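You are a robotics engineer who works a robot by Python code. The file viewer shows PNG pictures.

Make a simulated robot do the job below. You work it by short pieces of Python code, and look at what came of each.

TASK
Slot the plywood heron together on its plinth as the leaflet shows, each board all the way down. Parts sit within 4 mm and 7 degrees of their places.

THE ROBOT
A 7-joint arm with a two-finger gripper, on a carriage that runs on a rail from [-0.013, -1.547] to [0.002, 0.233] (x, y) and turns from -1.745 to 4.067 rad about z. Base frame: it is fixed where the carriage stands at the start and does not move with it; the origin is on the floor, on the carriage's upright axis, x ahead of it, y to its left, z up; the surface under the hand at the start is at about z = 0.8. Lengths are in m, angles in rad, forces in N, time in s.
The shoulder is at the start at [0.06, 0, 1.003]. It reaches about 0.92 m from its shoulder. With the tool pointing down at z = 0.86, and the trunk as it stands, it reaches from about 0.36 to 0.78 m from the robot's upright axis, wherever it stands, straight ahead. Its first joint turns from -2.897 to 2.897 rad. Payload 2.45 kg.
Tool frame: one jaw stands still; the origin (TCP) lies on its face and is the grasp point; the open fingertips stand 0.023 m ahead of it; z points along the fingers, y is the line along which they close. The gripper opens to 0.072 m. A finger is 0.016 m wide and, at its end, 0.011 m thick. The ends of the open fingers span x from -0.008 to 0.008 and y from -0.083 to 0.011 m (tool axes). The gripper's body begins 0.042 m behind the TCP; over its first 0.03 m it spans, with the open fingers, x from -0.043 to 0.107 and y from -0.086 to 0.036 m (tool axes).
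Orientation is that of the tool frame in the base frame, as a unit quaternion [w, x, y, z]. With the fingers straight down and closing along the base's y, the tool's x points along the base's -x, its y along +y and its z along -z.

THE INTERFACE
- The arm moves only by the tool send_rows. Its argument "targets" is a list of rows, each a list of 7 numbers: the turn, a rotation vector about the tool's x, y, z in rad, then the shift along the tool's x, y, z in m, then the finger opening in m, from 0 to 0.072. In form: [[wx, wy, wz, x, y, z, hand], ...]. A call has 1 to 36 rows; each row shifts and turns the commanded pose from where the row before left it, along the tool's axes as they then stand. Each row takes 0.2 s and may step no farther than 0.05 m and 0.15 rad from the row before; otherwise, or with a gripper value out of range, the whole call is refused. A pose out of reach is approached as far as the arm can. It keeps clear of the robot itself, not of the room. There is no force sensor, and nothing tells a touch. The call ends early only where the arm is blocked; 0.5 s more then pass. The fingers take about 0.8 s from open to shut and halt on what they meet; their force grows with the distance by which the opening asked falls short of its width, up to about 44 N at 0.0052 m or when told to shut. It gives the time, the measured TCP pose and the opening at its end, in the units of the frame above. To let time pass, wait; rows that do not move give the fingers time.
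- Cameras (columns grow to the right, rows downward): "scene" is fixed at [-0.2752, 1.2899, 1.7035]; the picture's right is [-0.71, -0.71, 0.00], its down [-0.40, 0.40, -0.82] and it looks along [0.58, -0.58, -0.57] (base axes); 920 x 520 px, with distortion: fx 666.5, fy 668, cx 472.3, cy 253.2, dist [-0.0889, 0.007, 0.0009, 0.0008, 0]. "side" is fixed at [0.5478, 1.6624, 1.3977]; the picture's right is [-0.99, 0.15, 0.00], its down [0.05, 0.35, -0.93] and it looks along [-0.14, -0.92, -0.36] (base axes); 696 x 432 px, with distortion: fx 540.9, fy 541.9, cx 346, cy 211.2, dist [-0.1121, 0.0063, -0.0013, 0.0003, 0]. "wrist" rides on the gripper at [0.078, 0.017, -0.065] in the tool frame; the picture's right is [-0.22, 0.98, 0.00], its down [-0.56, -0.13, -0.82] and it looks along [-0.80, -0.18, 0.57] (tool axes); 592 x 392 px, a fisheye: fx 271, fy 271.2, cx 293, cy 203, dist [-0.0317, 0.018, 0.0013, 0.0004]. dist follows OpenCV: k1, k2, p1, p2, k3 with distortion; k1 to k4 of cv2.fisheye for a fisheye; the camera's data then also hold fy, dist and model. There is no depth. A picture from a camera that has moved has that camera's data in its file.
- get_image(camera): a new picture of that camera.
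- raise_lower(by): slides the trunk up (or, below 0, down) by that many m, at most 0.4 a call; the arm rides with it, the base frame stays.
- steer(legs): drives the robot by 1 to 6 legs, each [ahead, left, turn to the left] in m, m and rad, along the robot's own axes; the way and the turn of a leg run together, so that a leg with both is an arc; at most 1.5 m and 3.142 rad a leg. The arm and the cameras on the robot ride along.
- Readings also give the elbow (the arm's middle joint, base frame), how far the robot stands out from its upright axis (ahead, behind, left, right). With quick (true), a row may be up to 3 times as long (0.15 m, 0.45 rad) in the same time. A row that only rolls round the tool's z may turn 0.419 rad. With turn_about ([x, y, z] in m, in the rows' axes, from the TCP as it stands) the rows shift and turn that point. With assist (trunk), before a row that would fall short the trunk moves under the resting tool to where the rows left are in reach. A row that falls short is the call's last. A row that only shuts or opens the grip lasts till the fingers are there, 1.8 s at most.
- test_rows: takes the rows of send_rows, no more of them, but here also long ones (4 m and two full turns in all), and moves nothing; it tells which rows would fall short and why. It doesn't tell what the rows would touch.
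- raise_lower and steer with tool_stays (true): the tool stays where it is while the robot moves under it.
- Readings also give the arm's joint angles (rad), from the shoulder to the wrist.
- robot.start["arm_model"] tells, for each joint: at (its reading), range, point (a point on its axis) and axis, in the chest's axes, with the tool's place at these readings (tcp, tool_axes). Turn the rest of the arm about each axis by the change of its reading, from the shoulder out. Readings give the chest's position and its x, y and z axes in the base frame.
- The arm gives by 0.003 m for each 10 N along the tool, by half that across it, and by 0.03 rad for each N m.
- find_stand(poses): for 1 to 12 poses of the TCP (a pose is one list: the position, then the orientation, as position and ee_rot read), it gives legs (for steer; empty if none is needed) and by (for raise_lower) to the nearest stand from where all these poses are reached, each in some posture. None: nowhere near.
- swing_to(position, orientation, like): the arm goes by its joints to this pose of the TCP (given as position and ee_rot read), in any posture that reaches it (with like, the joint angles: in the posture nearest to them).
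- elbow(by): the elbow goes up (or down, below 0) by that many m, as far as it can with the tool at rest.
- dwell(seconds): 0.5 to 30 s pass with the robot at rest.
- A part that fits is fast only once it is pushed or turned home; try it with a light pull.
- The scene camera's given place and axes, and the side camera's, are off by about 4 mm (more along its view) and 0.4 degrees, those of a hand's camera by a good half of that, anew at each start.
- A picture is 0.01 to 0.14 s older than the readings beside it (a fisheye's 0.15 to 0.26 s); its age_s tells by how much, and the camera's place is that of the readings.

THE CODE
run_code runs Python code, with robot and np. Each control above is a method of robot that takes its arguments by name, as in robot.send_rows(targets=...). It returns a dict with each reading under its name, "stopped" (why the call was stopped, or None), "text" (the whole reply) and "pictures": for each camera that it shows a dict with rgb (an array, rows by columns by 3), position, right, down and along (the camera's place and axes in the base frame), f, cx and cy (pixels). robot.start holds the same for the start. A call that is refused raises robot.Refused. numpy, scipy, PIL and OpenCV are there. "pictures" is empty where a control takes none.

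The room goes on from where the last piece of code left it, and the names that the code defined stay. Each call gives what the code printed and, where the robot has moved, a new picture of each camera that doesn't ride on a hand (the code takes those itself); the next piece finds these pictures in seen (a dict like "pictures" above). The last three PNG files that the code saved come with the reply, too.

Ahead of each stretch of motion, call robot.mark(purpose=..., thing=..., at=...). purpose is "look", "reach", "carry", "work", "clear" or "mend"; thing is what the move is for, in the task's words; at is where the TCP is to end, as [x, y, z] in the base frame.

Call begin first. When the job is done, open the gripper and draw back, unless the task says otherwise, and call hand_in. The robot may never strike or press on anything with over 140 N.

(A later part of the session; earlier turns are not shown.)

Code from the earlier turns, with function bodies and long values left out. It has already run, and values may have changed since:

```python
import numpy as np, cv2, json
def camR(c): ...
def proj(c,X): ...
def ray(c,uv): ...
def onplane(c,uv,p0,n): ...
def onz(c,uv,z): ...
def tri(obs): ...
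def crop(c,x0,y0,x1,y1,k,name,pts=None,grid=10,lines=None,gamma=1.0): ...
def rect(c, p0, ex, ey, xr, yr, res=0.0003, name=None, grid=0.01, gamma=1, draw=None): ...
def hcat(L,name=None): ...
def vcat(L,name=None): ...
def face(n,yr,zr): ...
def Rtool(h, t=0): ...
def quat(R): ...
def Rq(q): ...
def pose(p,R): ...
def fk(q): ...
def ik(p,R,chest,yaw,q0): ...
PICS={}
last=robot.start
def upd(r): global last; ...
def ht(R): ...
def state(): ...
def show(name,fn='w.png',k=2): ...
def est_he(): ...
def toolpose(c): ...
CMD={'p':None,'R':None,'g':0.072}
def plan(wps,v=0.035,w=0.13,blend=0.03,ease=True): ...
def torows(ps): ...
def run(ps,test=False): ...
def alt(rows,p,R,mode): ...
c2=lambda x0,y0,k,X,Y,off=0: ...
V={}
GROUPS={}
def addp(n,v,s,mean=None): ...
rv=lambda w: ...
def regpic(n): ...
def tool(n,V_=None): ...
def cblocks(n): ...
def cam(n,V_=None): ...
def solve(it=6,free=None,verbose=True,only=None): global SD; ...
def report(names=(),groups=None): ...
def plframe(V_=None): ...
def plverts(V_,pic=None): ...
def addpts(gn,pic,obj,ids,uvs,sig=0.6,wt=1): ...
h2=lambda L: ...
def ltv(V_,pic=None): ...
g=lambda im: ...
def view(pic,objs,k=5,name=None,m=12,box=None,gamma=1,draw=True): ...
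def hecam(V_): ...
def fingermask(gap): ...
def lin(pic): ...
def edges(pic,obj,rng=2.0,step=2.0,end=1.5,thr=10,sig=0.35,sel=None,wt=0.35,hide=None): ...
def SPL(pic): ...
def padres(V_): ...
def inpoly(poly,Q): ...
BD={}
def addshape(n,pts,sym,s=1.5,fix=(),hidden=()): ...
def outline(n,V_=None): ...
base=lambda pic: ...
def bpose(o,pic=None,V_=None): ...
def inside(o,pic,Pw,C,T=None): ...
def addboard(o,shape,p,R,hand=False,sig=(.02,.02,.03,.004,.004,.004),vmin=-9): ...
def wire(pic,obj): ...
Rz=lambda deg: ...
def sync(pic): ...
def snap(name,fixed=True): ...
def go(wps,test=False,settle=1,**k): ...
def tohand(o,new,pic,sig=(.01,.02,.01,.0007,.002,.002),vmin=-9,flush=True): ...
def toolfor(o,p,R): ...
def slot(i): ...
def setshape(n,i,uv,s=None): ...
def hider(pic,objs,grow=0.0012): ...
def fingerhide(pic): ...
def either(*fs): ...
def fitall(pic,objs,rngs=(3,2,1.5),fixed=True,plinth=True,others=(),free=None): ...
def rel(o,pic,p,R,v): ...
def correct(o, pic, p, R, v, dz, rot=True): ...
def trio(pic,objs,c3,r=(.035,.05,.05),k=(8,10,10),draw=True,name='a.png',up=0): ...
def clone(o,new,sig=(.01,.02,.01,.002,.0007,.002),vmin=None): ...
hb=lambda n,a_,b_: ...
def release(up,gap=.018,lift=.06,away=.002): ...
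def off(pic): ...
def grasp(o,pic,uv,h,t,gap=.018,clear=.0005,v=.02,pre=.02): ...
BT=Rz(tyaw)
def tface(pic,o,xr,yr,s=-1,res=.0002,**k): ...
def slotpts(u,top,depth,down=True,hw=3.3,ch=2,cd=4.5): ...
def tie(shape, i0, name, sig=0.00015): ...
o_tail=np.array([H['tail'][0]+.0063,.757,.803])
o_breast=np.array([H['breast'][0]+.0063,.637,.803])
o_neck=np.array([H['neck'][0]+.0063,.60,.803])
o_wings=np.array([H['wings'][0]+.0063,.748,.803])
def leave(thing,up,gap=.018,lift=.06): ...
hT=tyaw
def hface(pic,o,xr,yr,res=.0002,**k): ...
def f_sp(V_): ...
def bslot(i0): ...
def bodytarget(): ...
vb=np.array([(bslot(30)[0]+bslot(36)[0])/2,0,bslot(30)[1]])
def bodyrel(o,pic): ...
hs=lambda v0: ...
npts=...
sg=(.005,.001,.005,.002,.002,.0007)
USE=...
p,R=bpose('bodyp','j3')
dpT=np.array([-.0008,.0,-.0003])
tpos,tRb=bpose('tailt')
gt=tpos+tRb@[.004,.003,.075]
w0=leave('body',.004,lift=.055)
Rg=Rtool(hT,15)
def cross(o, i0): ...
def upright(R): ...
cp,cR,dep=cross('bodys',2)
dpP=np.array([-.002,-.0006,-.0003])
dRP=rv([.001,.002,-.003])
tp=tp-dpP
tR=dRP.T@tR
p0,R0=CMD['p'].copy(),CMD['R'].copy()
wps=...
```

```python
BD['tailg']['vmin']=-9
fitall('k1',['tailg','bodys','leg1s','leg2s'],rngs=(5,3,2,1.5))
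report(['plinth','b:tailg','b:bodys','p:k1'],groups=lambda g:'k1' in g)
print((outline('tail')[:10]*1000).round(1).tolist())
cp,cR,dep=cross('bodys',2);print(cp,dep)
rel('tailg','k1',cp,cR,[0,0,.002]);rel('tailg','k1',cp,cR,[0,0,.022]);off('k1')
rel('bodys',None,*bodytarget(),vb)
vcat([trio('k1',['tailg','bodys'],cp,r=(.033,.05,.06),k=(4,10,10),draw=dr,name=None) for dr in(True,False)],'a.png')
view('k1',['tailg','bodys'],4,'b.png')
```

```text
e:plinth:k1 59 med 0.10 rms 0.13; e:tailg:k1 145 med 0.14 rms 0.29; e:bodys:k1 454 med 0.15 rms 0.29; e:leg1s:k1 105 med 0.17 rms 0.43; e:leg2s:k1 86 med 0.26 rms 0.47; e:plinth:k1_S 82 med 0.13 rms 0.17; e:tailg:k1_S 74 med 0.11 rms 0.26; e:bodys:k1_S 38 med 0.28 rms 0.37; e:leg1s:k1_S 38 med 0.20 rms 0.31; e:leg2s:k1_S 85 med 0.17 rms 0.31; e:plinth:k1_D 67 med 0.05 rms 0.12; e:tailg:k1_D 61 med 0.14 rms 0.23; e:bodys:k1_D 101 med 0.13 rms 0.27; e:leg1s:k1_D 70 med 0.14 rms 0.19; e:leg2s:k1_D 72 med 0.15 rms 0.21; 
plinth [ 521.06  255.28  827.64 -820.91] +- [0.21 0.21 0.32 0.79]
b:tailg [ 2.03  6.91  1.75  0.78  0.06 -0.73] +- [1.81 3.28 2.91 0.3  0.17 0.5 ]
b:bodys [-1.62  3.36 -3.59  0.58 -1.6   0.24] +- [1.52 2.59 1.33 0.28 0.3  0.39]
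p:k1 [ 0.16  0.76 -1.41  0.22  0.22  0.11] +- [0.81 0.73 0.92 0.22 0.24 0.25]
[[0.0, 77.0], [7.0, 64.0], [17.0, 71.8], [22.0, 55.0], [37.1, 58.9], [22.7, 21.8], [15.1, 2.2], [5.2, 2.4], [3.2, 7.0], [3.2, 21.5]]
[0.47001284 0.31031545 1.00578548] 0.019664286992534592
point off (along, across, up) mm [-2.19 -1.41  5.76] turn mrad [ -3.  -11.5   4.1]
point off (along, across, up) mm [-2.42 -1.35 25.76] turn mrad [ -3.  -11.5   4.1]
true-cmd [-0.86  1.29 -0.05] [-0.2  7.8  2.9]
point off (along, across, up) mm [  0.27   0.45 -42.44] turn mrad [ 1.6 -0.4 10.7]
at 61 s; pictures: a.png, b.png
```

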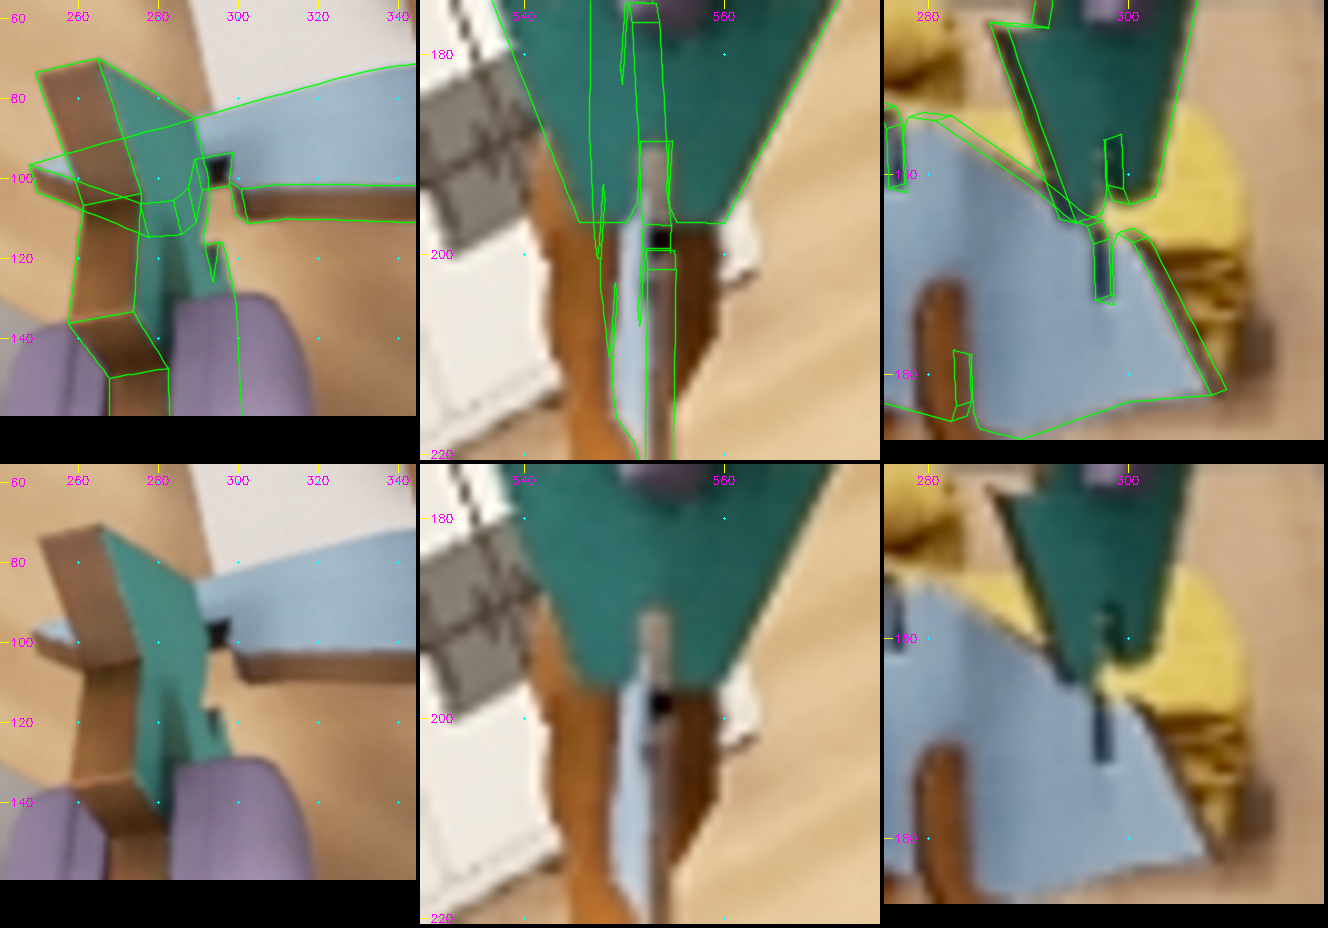

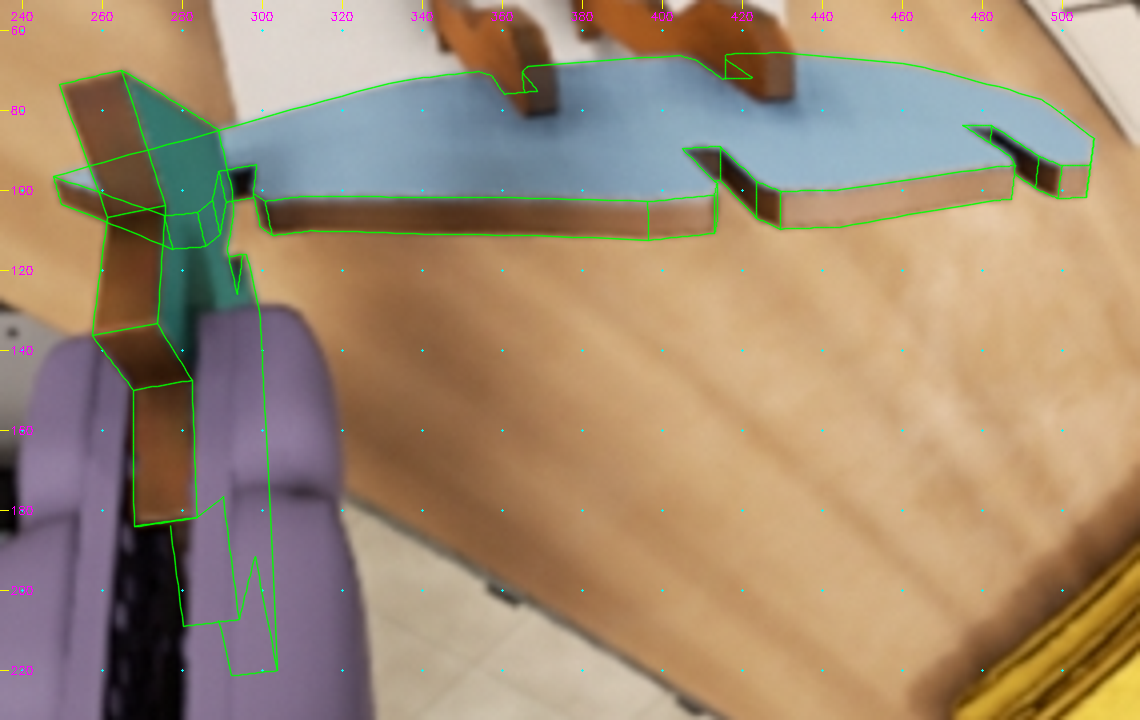

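```python
tp,tR=correct('tailg','k1',cp,cR,[0,0,.002],-.029,rot=True)
go([(tp+[0,0,.027],tR),(tp,tR)],v=.007,blend=.002,settle=1)
snap('k2');clone('tailg','tailh');clone('bodys','bodys2',sig=(.01,.01,.01,.001,.001,.001))
fitall('k2',['tailh','bodys2'],others=['leg1s','leg2s'],rngs=(3,2,1.5))
report(['b:tailh','b:bodys2','p:k2'],groups=lambda g:'k2' in g)
cp,cR,dep=cross('bodys2',2)
rel('tailh','k2',cp,cR,[0,0,.002]);off('k2')
vcat([trio('k2',['tailh','bodys2'],cp,r=(.033,.05,.06),k=(4,10,10),draw=dr,name=None) for dr in(True,False)],'a.png')
```

```text
rows 9 err mm [ 0.   0.8 -0.2] rot mrad [-6.4  6.1 -2.5]
t 63.3 p [0.47, 0.3048, 1.0486] h/t/roll (np.float64(-137.24), np.float64(14.46), np.float64(0.24)) gap 0.0061 q [-0.342, 0.284, -1.033, 2.077, 0.346, 0.965, 1.653]
e:plinth:k2 56 med 0.07 rms 0.10; e:tailh:k2 128 med 0.12 rms 0.24; e:bodys2:k2 502 med 0.16 rms 0.25; e:plinth:k2_S 82 med 0.11 rms 0.16; e:tailh:k2_S 65 med 0.11 rms 0.21; e:bodys2:k2_S 38 med 0.10 rms 0.31; e:plinth:k2_D 67 med 0.06 rms 0.12; e:tailh:k2_D 48 med 0.18 rms 0.24; e:bodys2:k2_D 88 med 0.16 rms 0.30; 
b:tailh [-0.05  0.33 -0.85 -0.27 -0.08  0.47] +- [2.07 4.04 3.77 0.33 0.19 0.52]
b:bodys2 [ 4.26  2.04  7.97  0.06 -0.41 -0.35] +- [1.53 2.32 1.32 0.27 0.3  0.39]
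p:k2 [ 0.31  0.18 -0.12 -0.64  0.27  0.94] +- [0.94 0.85 0.98 0.23 0.26 0.27]
point off (along, across, up) mm [  0.25   0.24 -28.51] turn mrad [  8.2  -5.3 -14.7]
true-cmd [-1.32  0.34  0.73] [-5.6  4.6 -3. ]
at 63 s; pictures: scene, side, a.png
```

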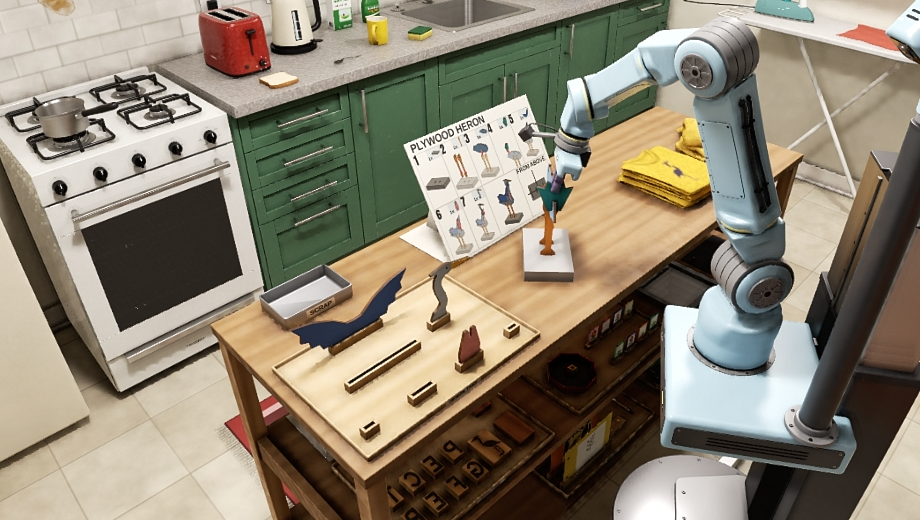

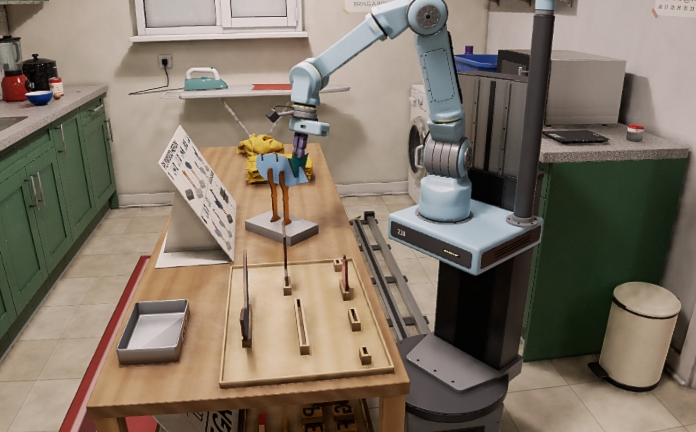

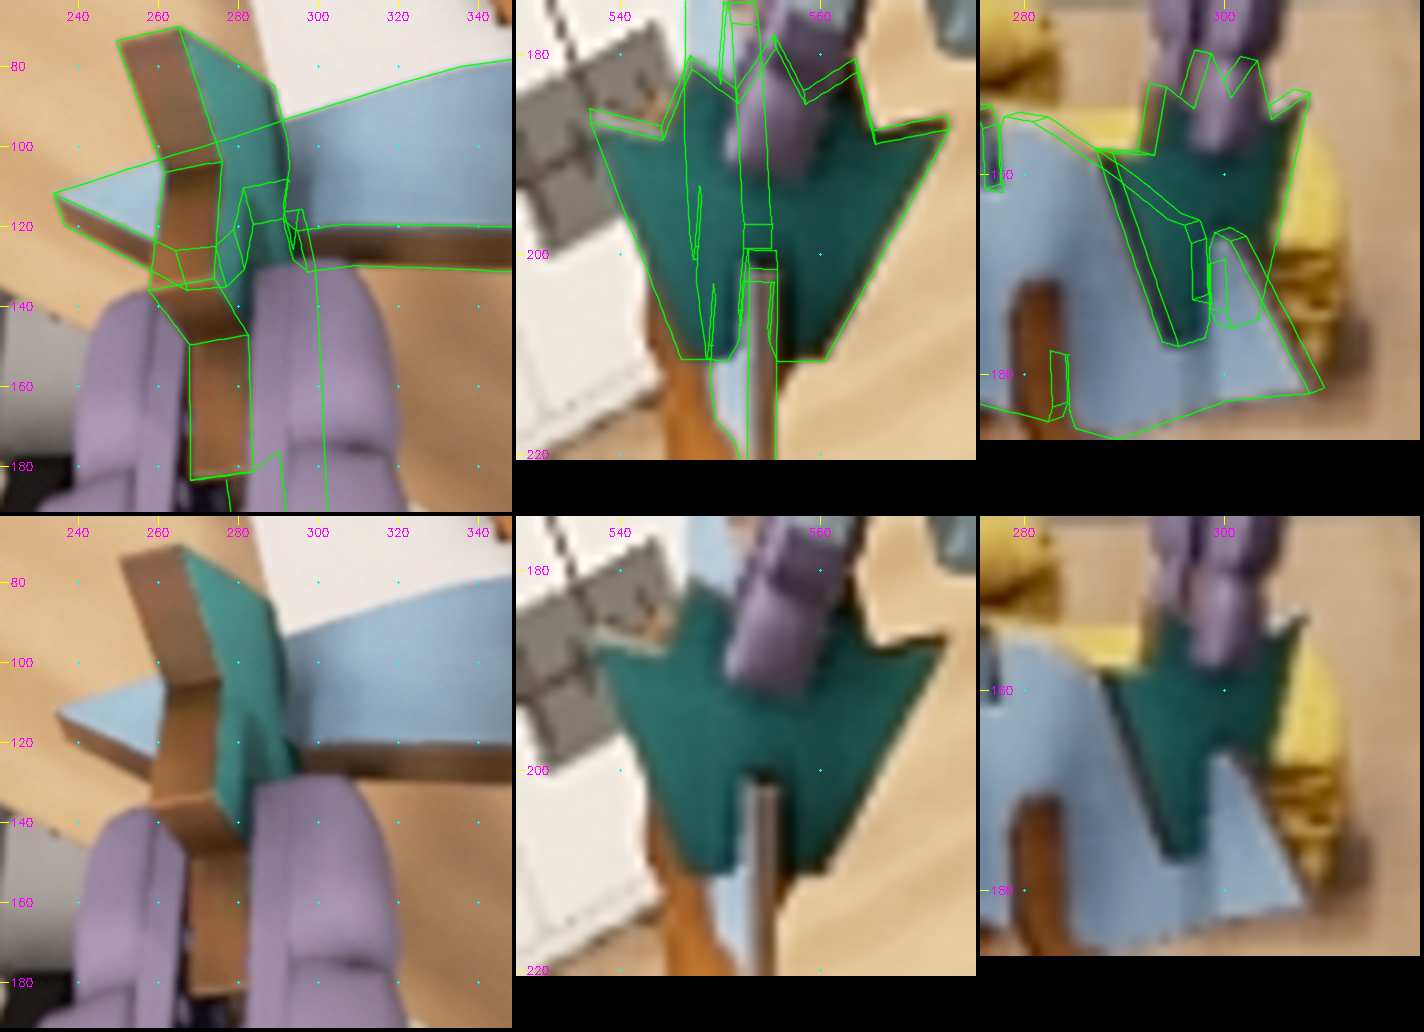

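```python
robot.mark(purpose='work',thing='tail',at=[float(v) for v in tool('k2')[0]-[0,0,.0113]])
go([(CMD['p']+[0,0,-.0143],CMD['R'])],v=.005,settle=2)
snap('k3');clone('tailh','tailp');clone('bodys2','bodys3',sig=(.02,.03,.01,.001,.001,.001))
fitall('k3',['tailp','bodys3'],others=['leg1s','leg2s'],rngs=(3,2,1.5))
report(['b:tailp','b:bodys3','p:k3'],groups=lambda g:'k3' in g)
cp,cR,dep=cross('bodys3',2)
rel('tailp','k3',cp,cR,[0,0,.002]);off('k3');rel('bodys3',None,*bodytarget(),vb)
vcat([trio('k3',['tailp','bodys3'],cp,r=(.033,.05,.06),k=(4,10,10),draw=dr,name=None) for dr in(True,False)],'a.png')
```

```text
rows 7 err mm [-1.9  1.2  2.5] rot mrad [-2.3  1.1 -1.8]
t 64.8 p [0.4681, 0.3052, 1.037] h/t/roll (np.float64(-137.2), np.float64(14.84), np.float64(0.26)) gap 0.0061 q [-0.318, 0.304, -1.011, 2.101, 0.396, 0.93, 1.621]
e:plinth:k3 55 med 0.09 rms 0.11; e:tailp:k3 128 med 0.11 rms 0.21; e:bodys3:k3 499 med 0.15 rms 0.38; e:plinth:k3_S 82 med 0.13 rms 0.15; e:tailp:k3_S 63 med 0.12 rms 0.21; e:bodys3:k3_S 34 med 0.17 rms 0.34; e:plinth:k3_D 67 med 0.06 rms 0.12; e:tailp:k3_D 45 med 0.15 rms 0.25; e:bodys3:k3_D 91 med 0.14 rms 0.27; 
b:tailp [-1.34 -2.3  -0.55  0.16  0.02 -0.54] +- [1.99 3.98 3.8  0.32 0.18 0.51]
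b:bodys3 [  3.39 -42.93  -4.26   0.61  -1.54   0.71] +- [1.57 2.27 1.33 0.27 0.29 0.37]
p:k3 [-0.26  0.62 -0.3   0.03  0.08 -0.64] +- [0.96 0.86 0.98 0.22 0.25 0.26]
point off (along, across, up) mm [ 2.000e-02 -9.600e-01 -3.876e+01] turn mrad [-35.4  -7.5 -10.7]
true-cmd [-2.11  0.64  1.62] [-3.5  1.4 -2.7]
point off (along, across, up) mm [  2.1   -0.44 -42.04] turn mrad [  9.7 -41.3  14.2]
at 65 s; pictures: scene, side, a.png
```

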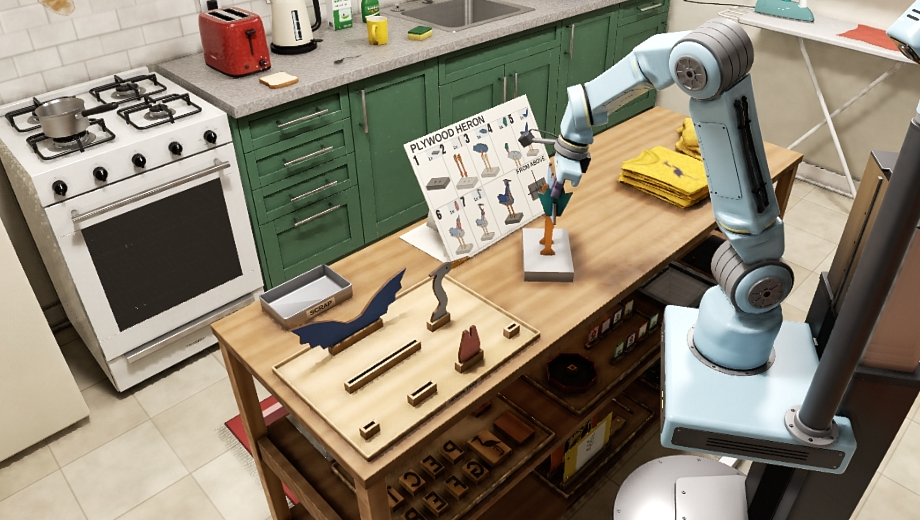

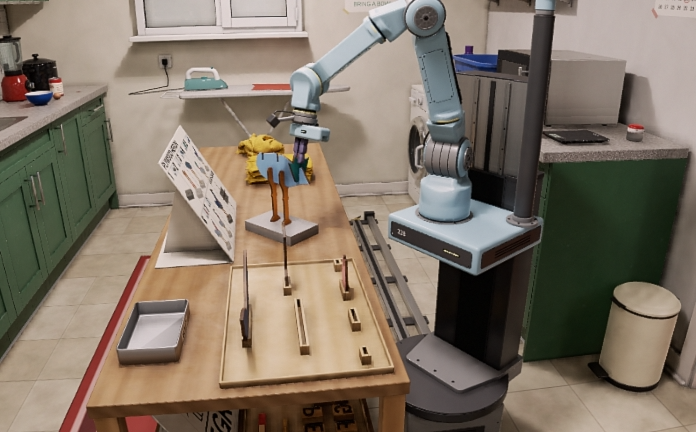

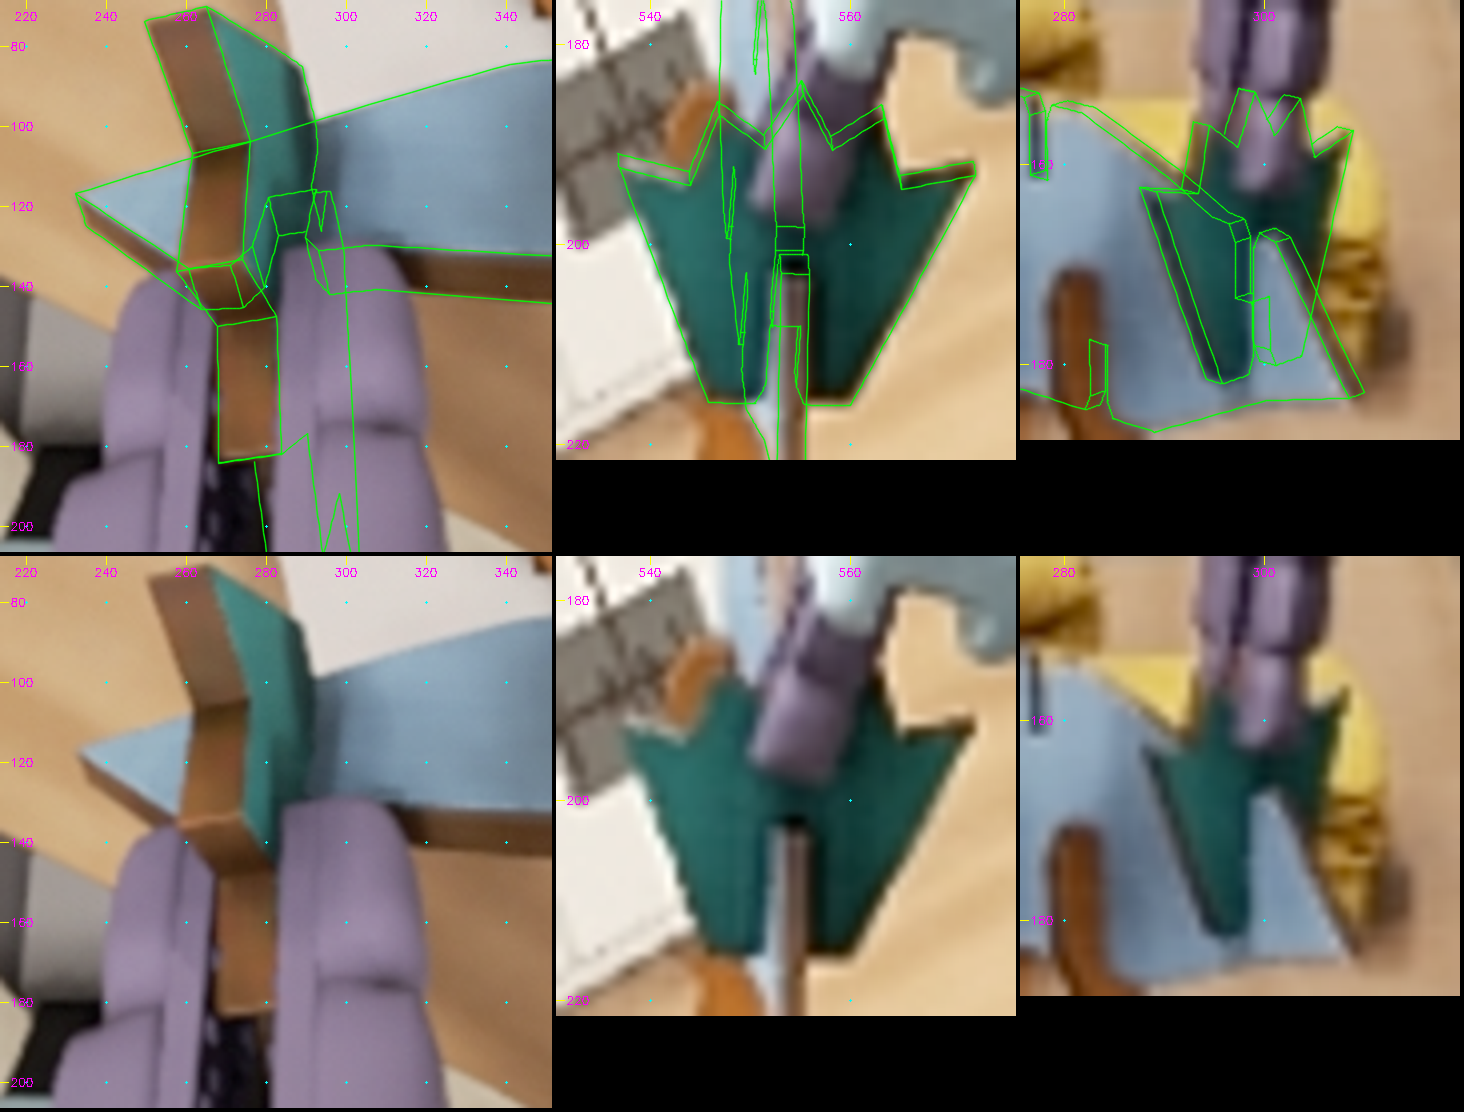

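```python
wpos,wRb=bpose('wingst');tw=18;uvw=(-.0094,.0594)
gw=wpos+wRb@[uvw[0],.003,uvw[1]];print(gw)
Rg=Rtool(hT,tw)
c0,Rc=CMD['p'].copy(),CMD['R'].copy()
wpsW=[(np.array([.50,.45,1.08]),Rtool(-120,17),.022),(gw+[.002,-.045,.075]-dpT,Rg,.022),(gw+[.004,-.004,.036]-dpT,Rg,.022)]
go([(c0+[0,0,.05],Rc,.018)]+wpsW+[(gw-dpT,Rg),(gw+[0,0,.03]-dpT,Rg)],test=True,v=.04)
ch=np.array(last['chest position']);yaw=np.arctan2(last['chest axes'][0][1],last['chest axes'][0][0])
for d_ in([0,0,0],[.004,-.004,.036],[0,0,.03]):
    q,e=ik(gw+d_,Rg,ch,yaw,np.array([-.468,.939,-.517,1.236,.433,1.155,1.587]));print(q.round(2),round(e,4),(Rz(np.degrees(yaw))@fk(q)[2][3]+ch).round(3))
tp_,tR_=tool('k3')
hcat([rect(cam('k3_S'),tp_+tR_[:,1]*y_,-tR_[:,0],-tR_[:,2],(-.12,.07),(-.03,.11),res=.0003) for y_ in(-.003,-.08)],'a.png')
crop(PICS['j1_D'],245,90,305,150,12,'b.png')
```

```text
[0.60850628 0.75578371 0.86226661]
19 every row is in reach
[-0.26  1.23 -0.48  0.75  0.42  1.32  1.56] 0.0 [0.335 0.537 1.107]
[-0.25  1.2  -0.5   0.71  0.38  1.4   1.55] 0.0 [0.335 0.531 1.121]
[-0.26  1.2  -0.49  0.72  0.39  1.38  1.56] 0.0 [0.333 0.534 1.12 ]
at 65 s; pictures: scene, side, a.png, b.png
```

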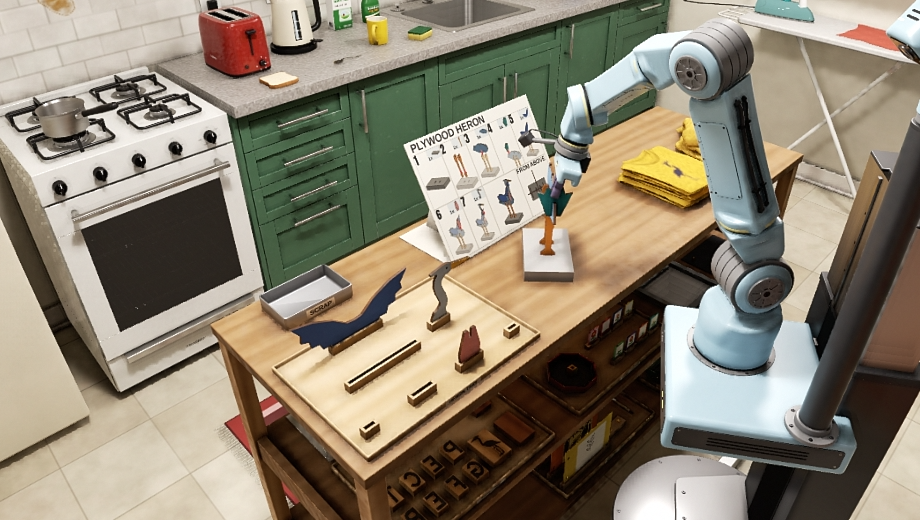

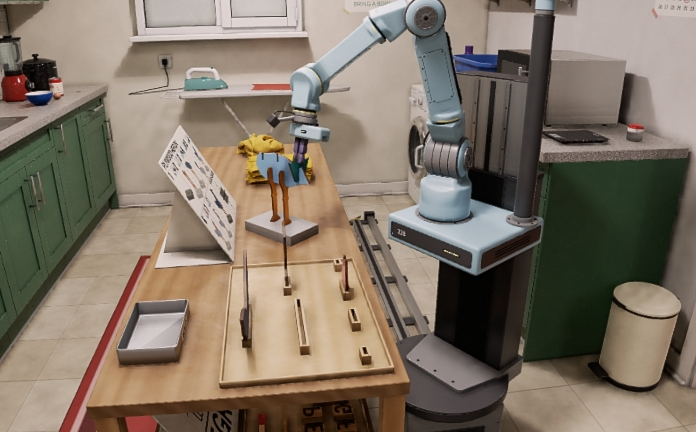

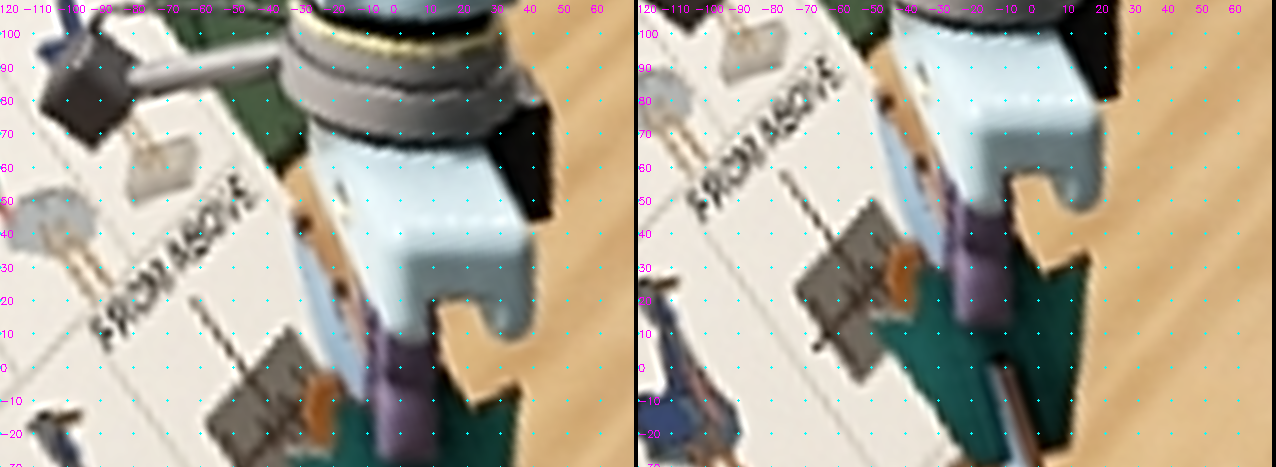

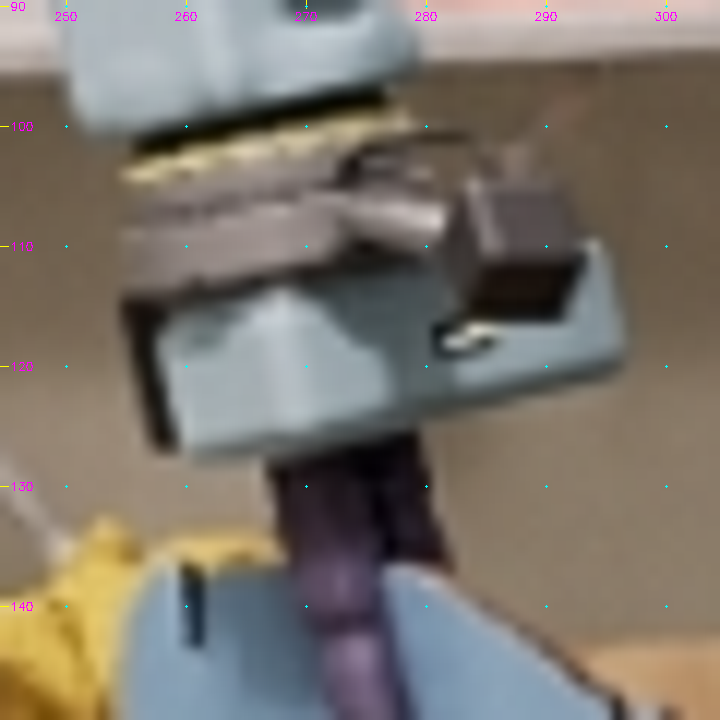

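```python
w0=leave('tail',.0035,lift=.045)
robot.mark(purpose='reach',thing='wings',at=[float(v) for v in gw])
go(w0+wpsW,v=.04,blend=.018,settle=2)
snap('p5')
for rg in(4,2.5,1.5):
    edges('p5','wingst',rng=rg,step=1.5,end=1.2);solve(2)
report(['he','b:wingst','p:p5'],groups=lambda g:'p5' in g);print(bpose('wingst')[0],last['elbow']);off('p5')
hcat([view('p5',['wingst'],4,m=6,gamma=.7),crop(PICS['p5_D'],240,130,325,250,7,None)],'b.png');show('p5','a.png')
```

```text
rows 2 err mm [-1.   0.3 -0.3] rot mrad [-2.3  1.1 -1.8]
t 65.6 p [0.469, 0.3043, 1.0377] h/t/roll (np.float64(-137.2), np.float64(14.84), np.float64(0.26)) gap 0.0183 q [-0.321, 0.298, -1.014, 2.096, 0.386, 0.937, 1.627]
rows 19 err mm [-0.9  1.6  0.3] rot mrad [ 2.6  7.  -5. ]
t 69.6 p [0.6124, 0.7534, 0.8989] h/t/roll (np.float64(-89.94), np.float64(18.15), np.float64(-0.4)) gap 0.0217 q [-0.251, 1.206, -0.529, 0.693, 0.405, 1.421, 1.546]
e:wingst:p5 129 med 0.12 rms 0.22; 
he [-1.69  4.02 -5.94 -0.93  1.34  1.37] +- [0.53 0.51 0.66 0.22 0.17 0.28]
b:wingst [ 0.78  0.66  0.18  0.69  0.39 -0.14] +- [1.26 0.72 0.86 0.29 0.3  0.44]
p:p5 [ 0.72 -1.14  1.8   0.51  0.32 -0.1 ] +- [1.18 1.1  0.96 0.29 0.29 0.45]
[0.60550229 0.74639482 0.80286226] [0.3356, 0.5336, 1.1193]
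true-cmd [-0.68  1.6  -0.3 ] [ 3.9  4.5 -3.1]
at 70 s; pictures: scene, side, b.png, a.png
```

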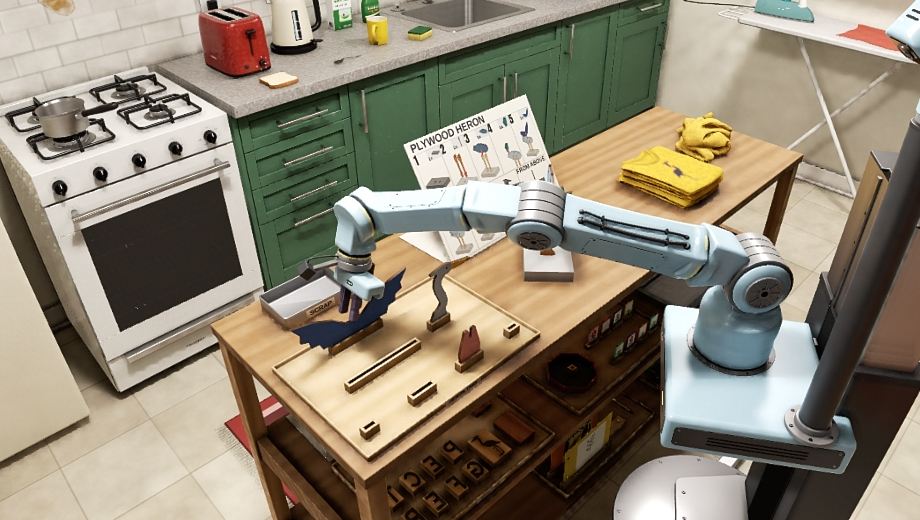

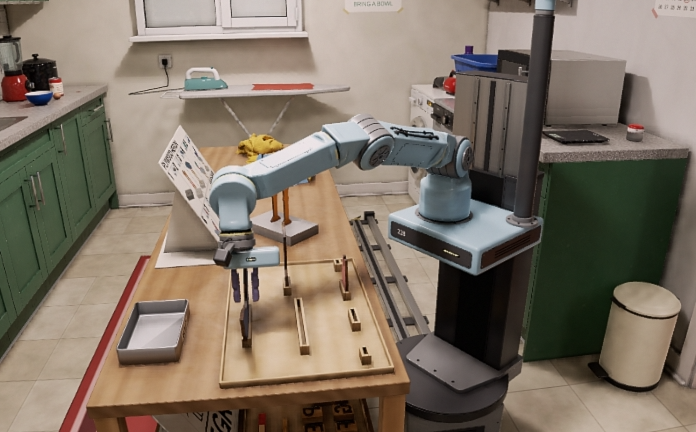

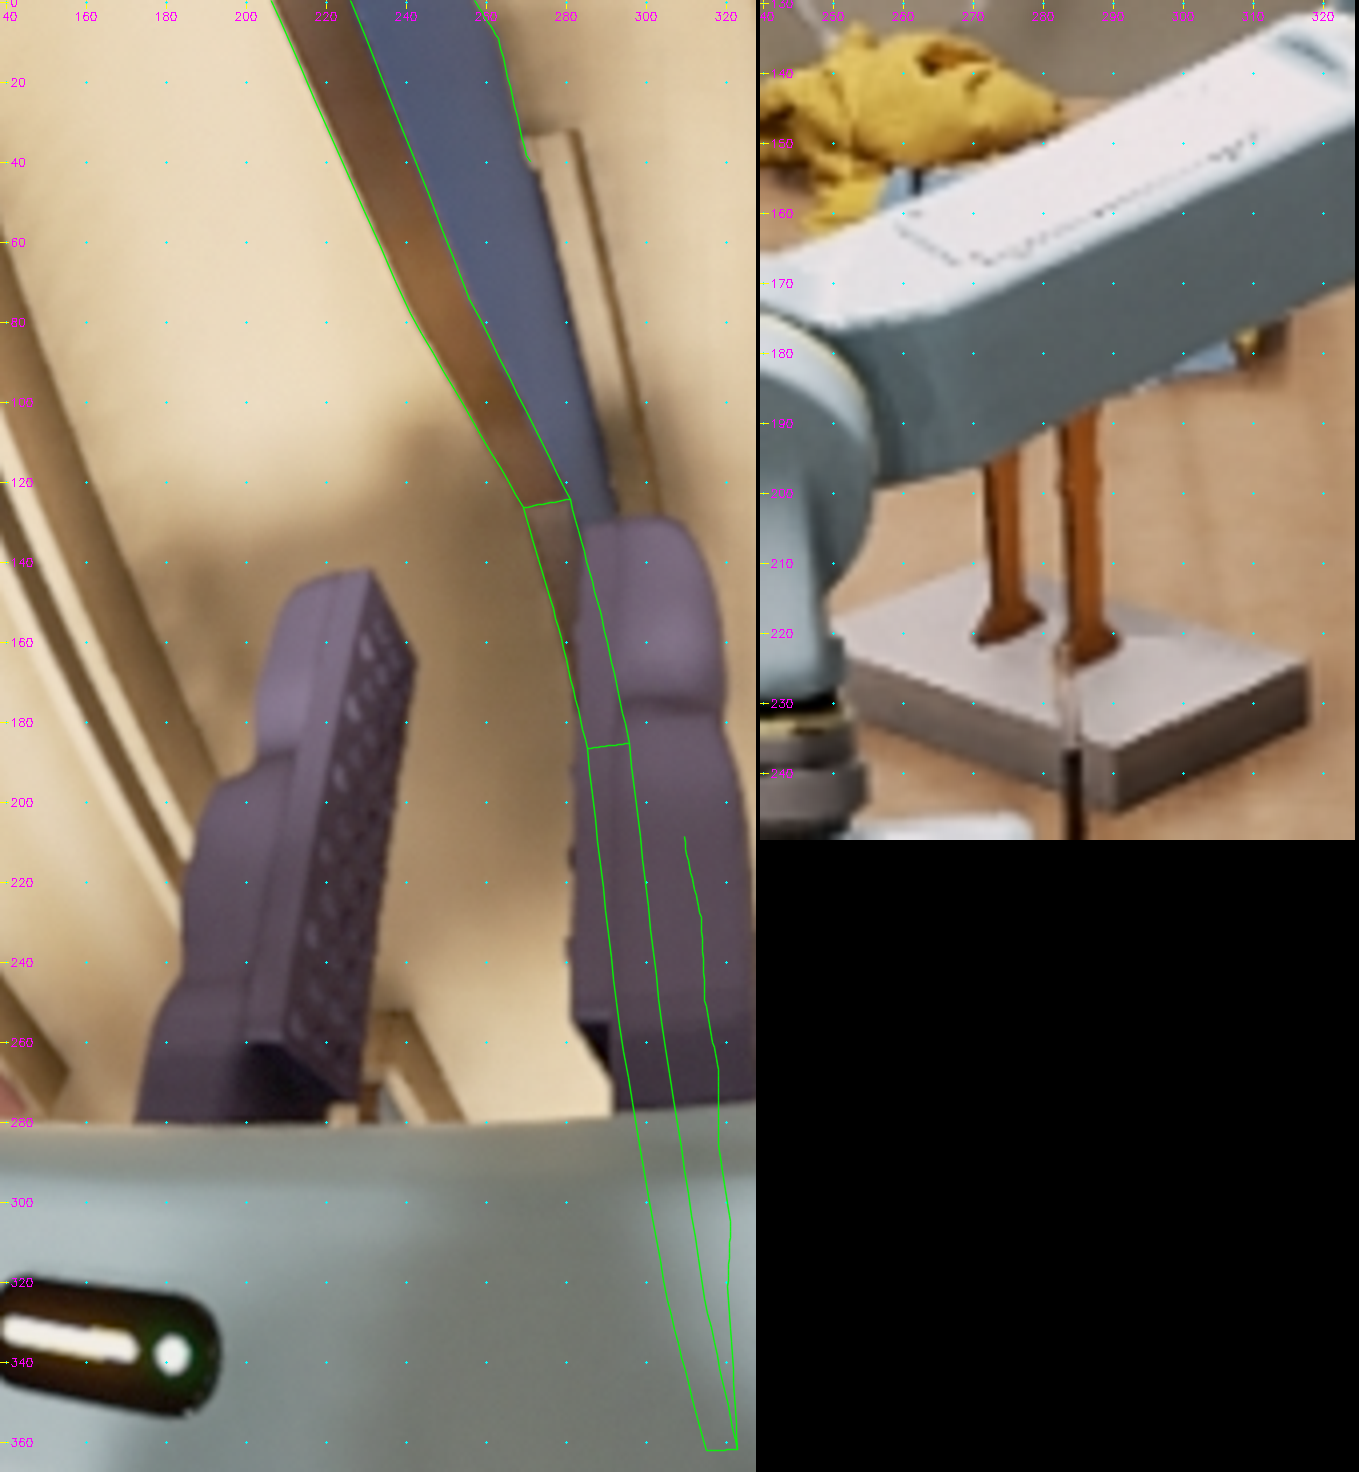

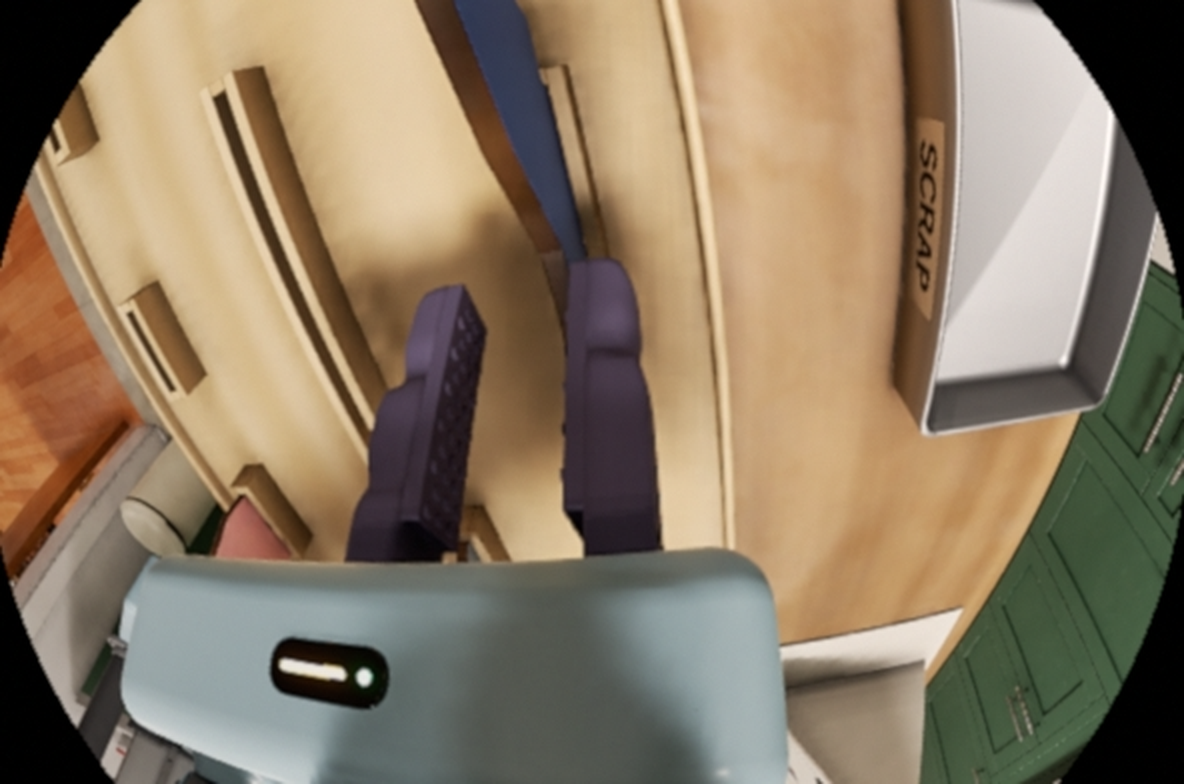

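```python
grasp('wingst','p5',uvw,hT,tw,pre=.015)
snap('g5')
tohand('wingst','wingsg','g5',vmin=.025,sig=(.01,.01,.01,.0007,.0012,.0012))
for rg in(3,2,1.5):
    edges('g5','wingsg',rng=rg,step=1.5,end=1.2);edges('g5_S','wingsg',rng=rg*.6,step=1.5,end=1,hide=fingerhide('g5_S'));solve(2)
report(['b:wingsg'],groups=lambda g:'g5' in g);off('g5')
cp,cR,dep=cross('bodys',11);print(cp,dep)
dpP=np.array([-.0018,-.0002,0]);dRP=rv([.0,.004,-.002])
tp,tR=toolfor('wingsg',cp+[0,0,.007-.002],upright(cR));tp=tp-dpP;tR=dRP.T@tR
p0,R0=CMD['p'].copy(),CMD['R'].copy()
robot.mark(purpose='carry',thing='wings',at=[float(v) for v in tp+dpP-[0,0,.047]])
wps=[(p0+[0,0,.04],R0),(p0+[-.001,-.025,.095],R0),(p0+[-.01,-.08,.17],R0),(np.array([.565,.48,1.125]),Rtool(-110,18)),(tp+[.003,.012,.04],tR),(tp,tR)]
go(wps,v=.034,blend=.014,test=True)
hcat([view('g5',['wingsg'],3,m=6,gamma=.7),view('g5_S',['wingsg'],7,m=6,gamma=.7)],'a.png')
```

```text
true-cmd [-0.68  1.6  -0.3 ] [ 3.9  4.5 -3.1]
rows 6 err mm [-0.9  1.9 -0.2] rot mrad [-0.7  5.8  1.1]
t 71.7 p [0.6087, 0.7561, 0.8624] h/t/roll (np.float64(-89.41), np.float64(17.74), np.float64(-0.07)) gap 0.0058 q [-0.264, 1.237, -0.511, 0.735, 0.438, 1.337, 1.541]
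e:wingsg:g5 60 med 0.06 rms 0.11; e:wingsg:g5_S 101 med 0.15 rms 0.27; 
b:wingsg [ 6.14 -2.15 -6.95 -0.36 -0.01  0.05] +- [1.81 3.76 2.76 0.48 0.23 0.56]
true-cmd [-1.13  1.79  0.1 ] [-0.4  5.7  1.1]
[0.52126569 0.25567797 1.02444842] 0.021141885232643653
23 every row is in reach
at 72 s; pictures: scene, side, a.png
```

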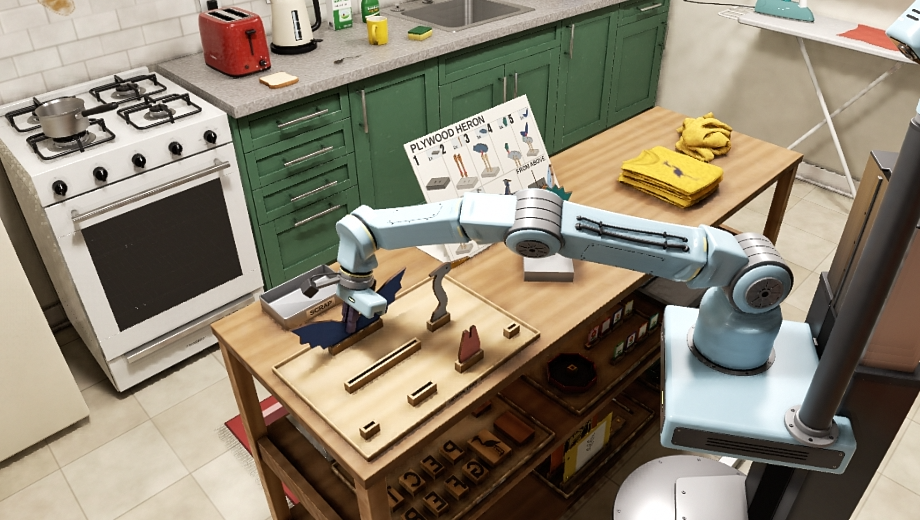

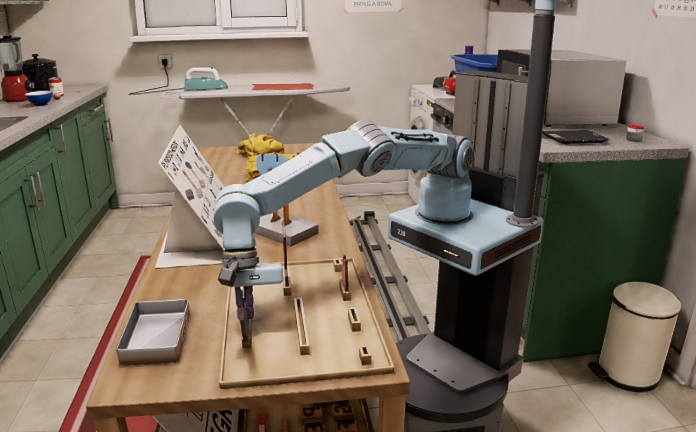

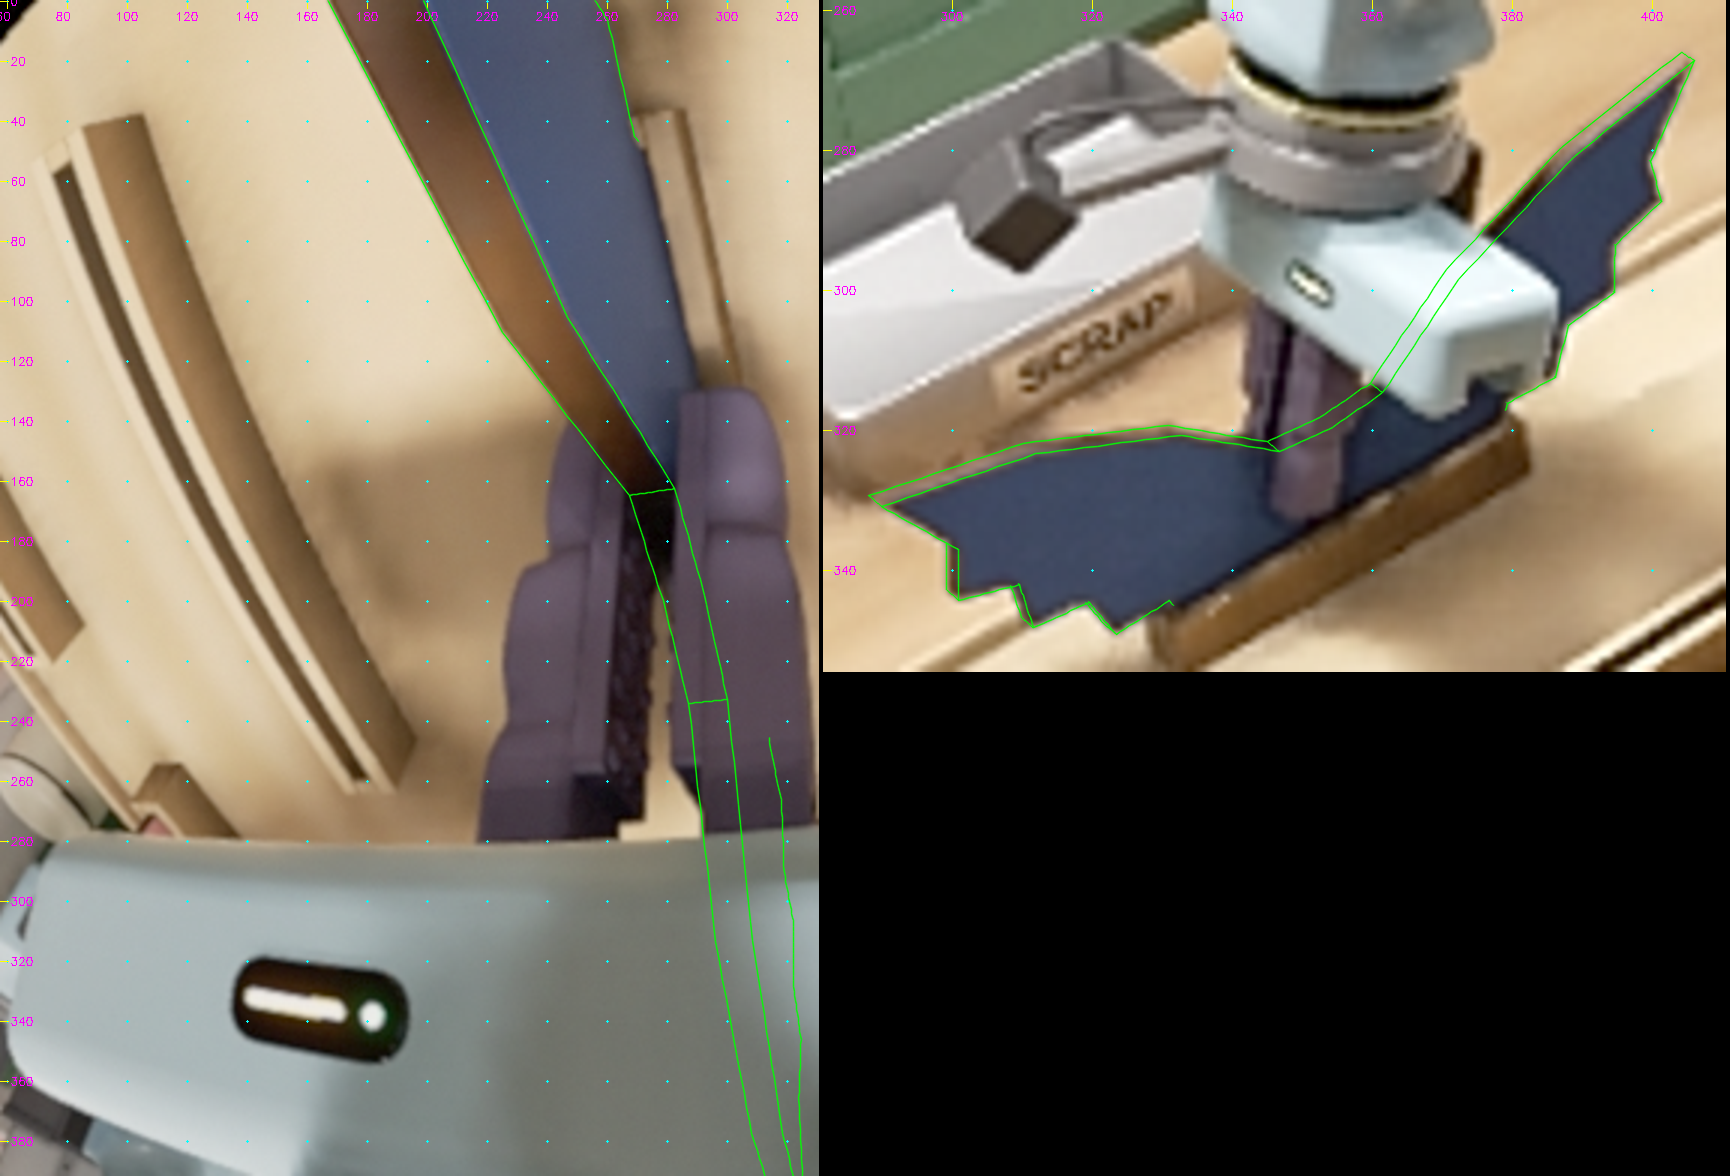

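```python
go(wps,v=.034,blend=.014,settle=2)
snap('m1');show('m1','a.png')
vcat([hface(n,'wingsg',(-.145,.145),(-.03,.12),res=.00024) for n in('m1_S','m1_D')],'b.png')
```

```text
rows 24 err mm [ 1.3 -0.2 -1.5] rot mrad [-3.5  4.2  0.8]
t 76.6 p [0.5337, 0.2599, 1.0877] h/t/roll (np.float64(-136.24), np.float64(17.69), np.float64(-0.21)) gap 0.0058 q [-0.065, 0.379, -0.934, 1.82, 0.347, 1.203, 1.457]
at 77 s; pictures: scene, side, a.png, b.png
```

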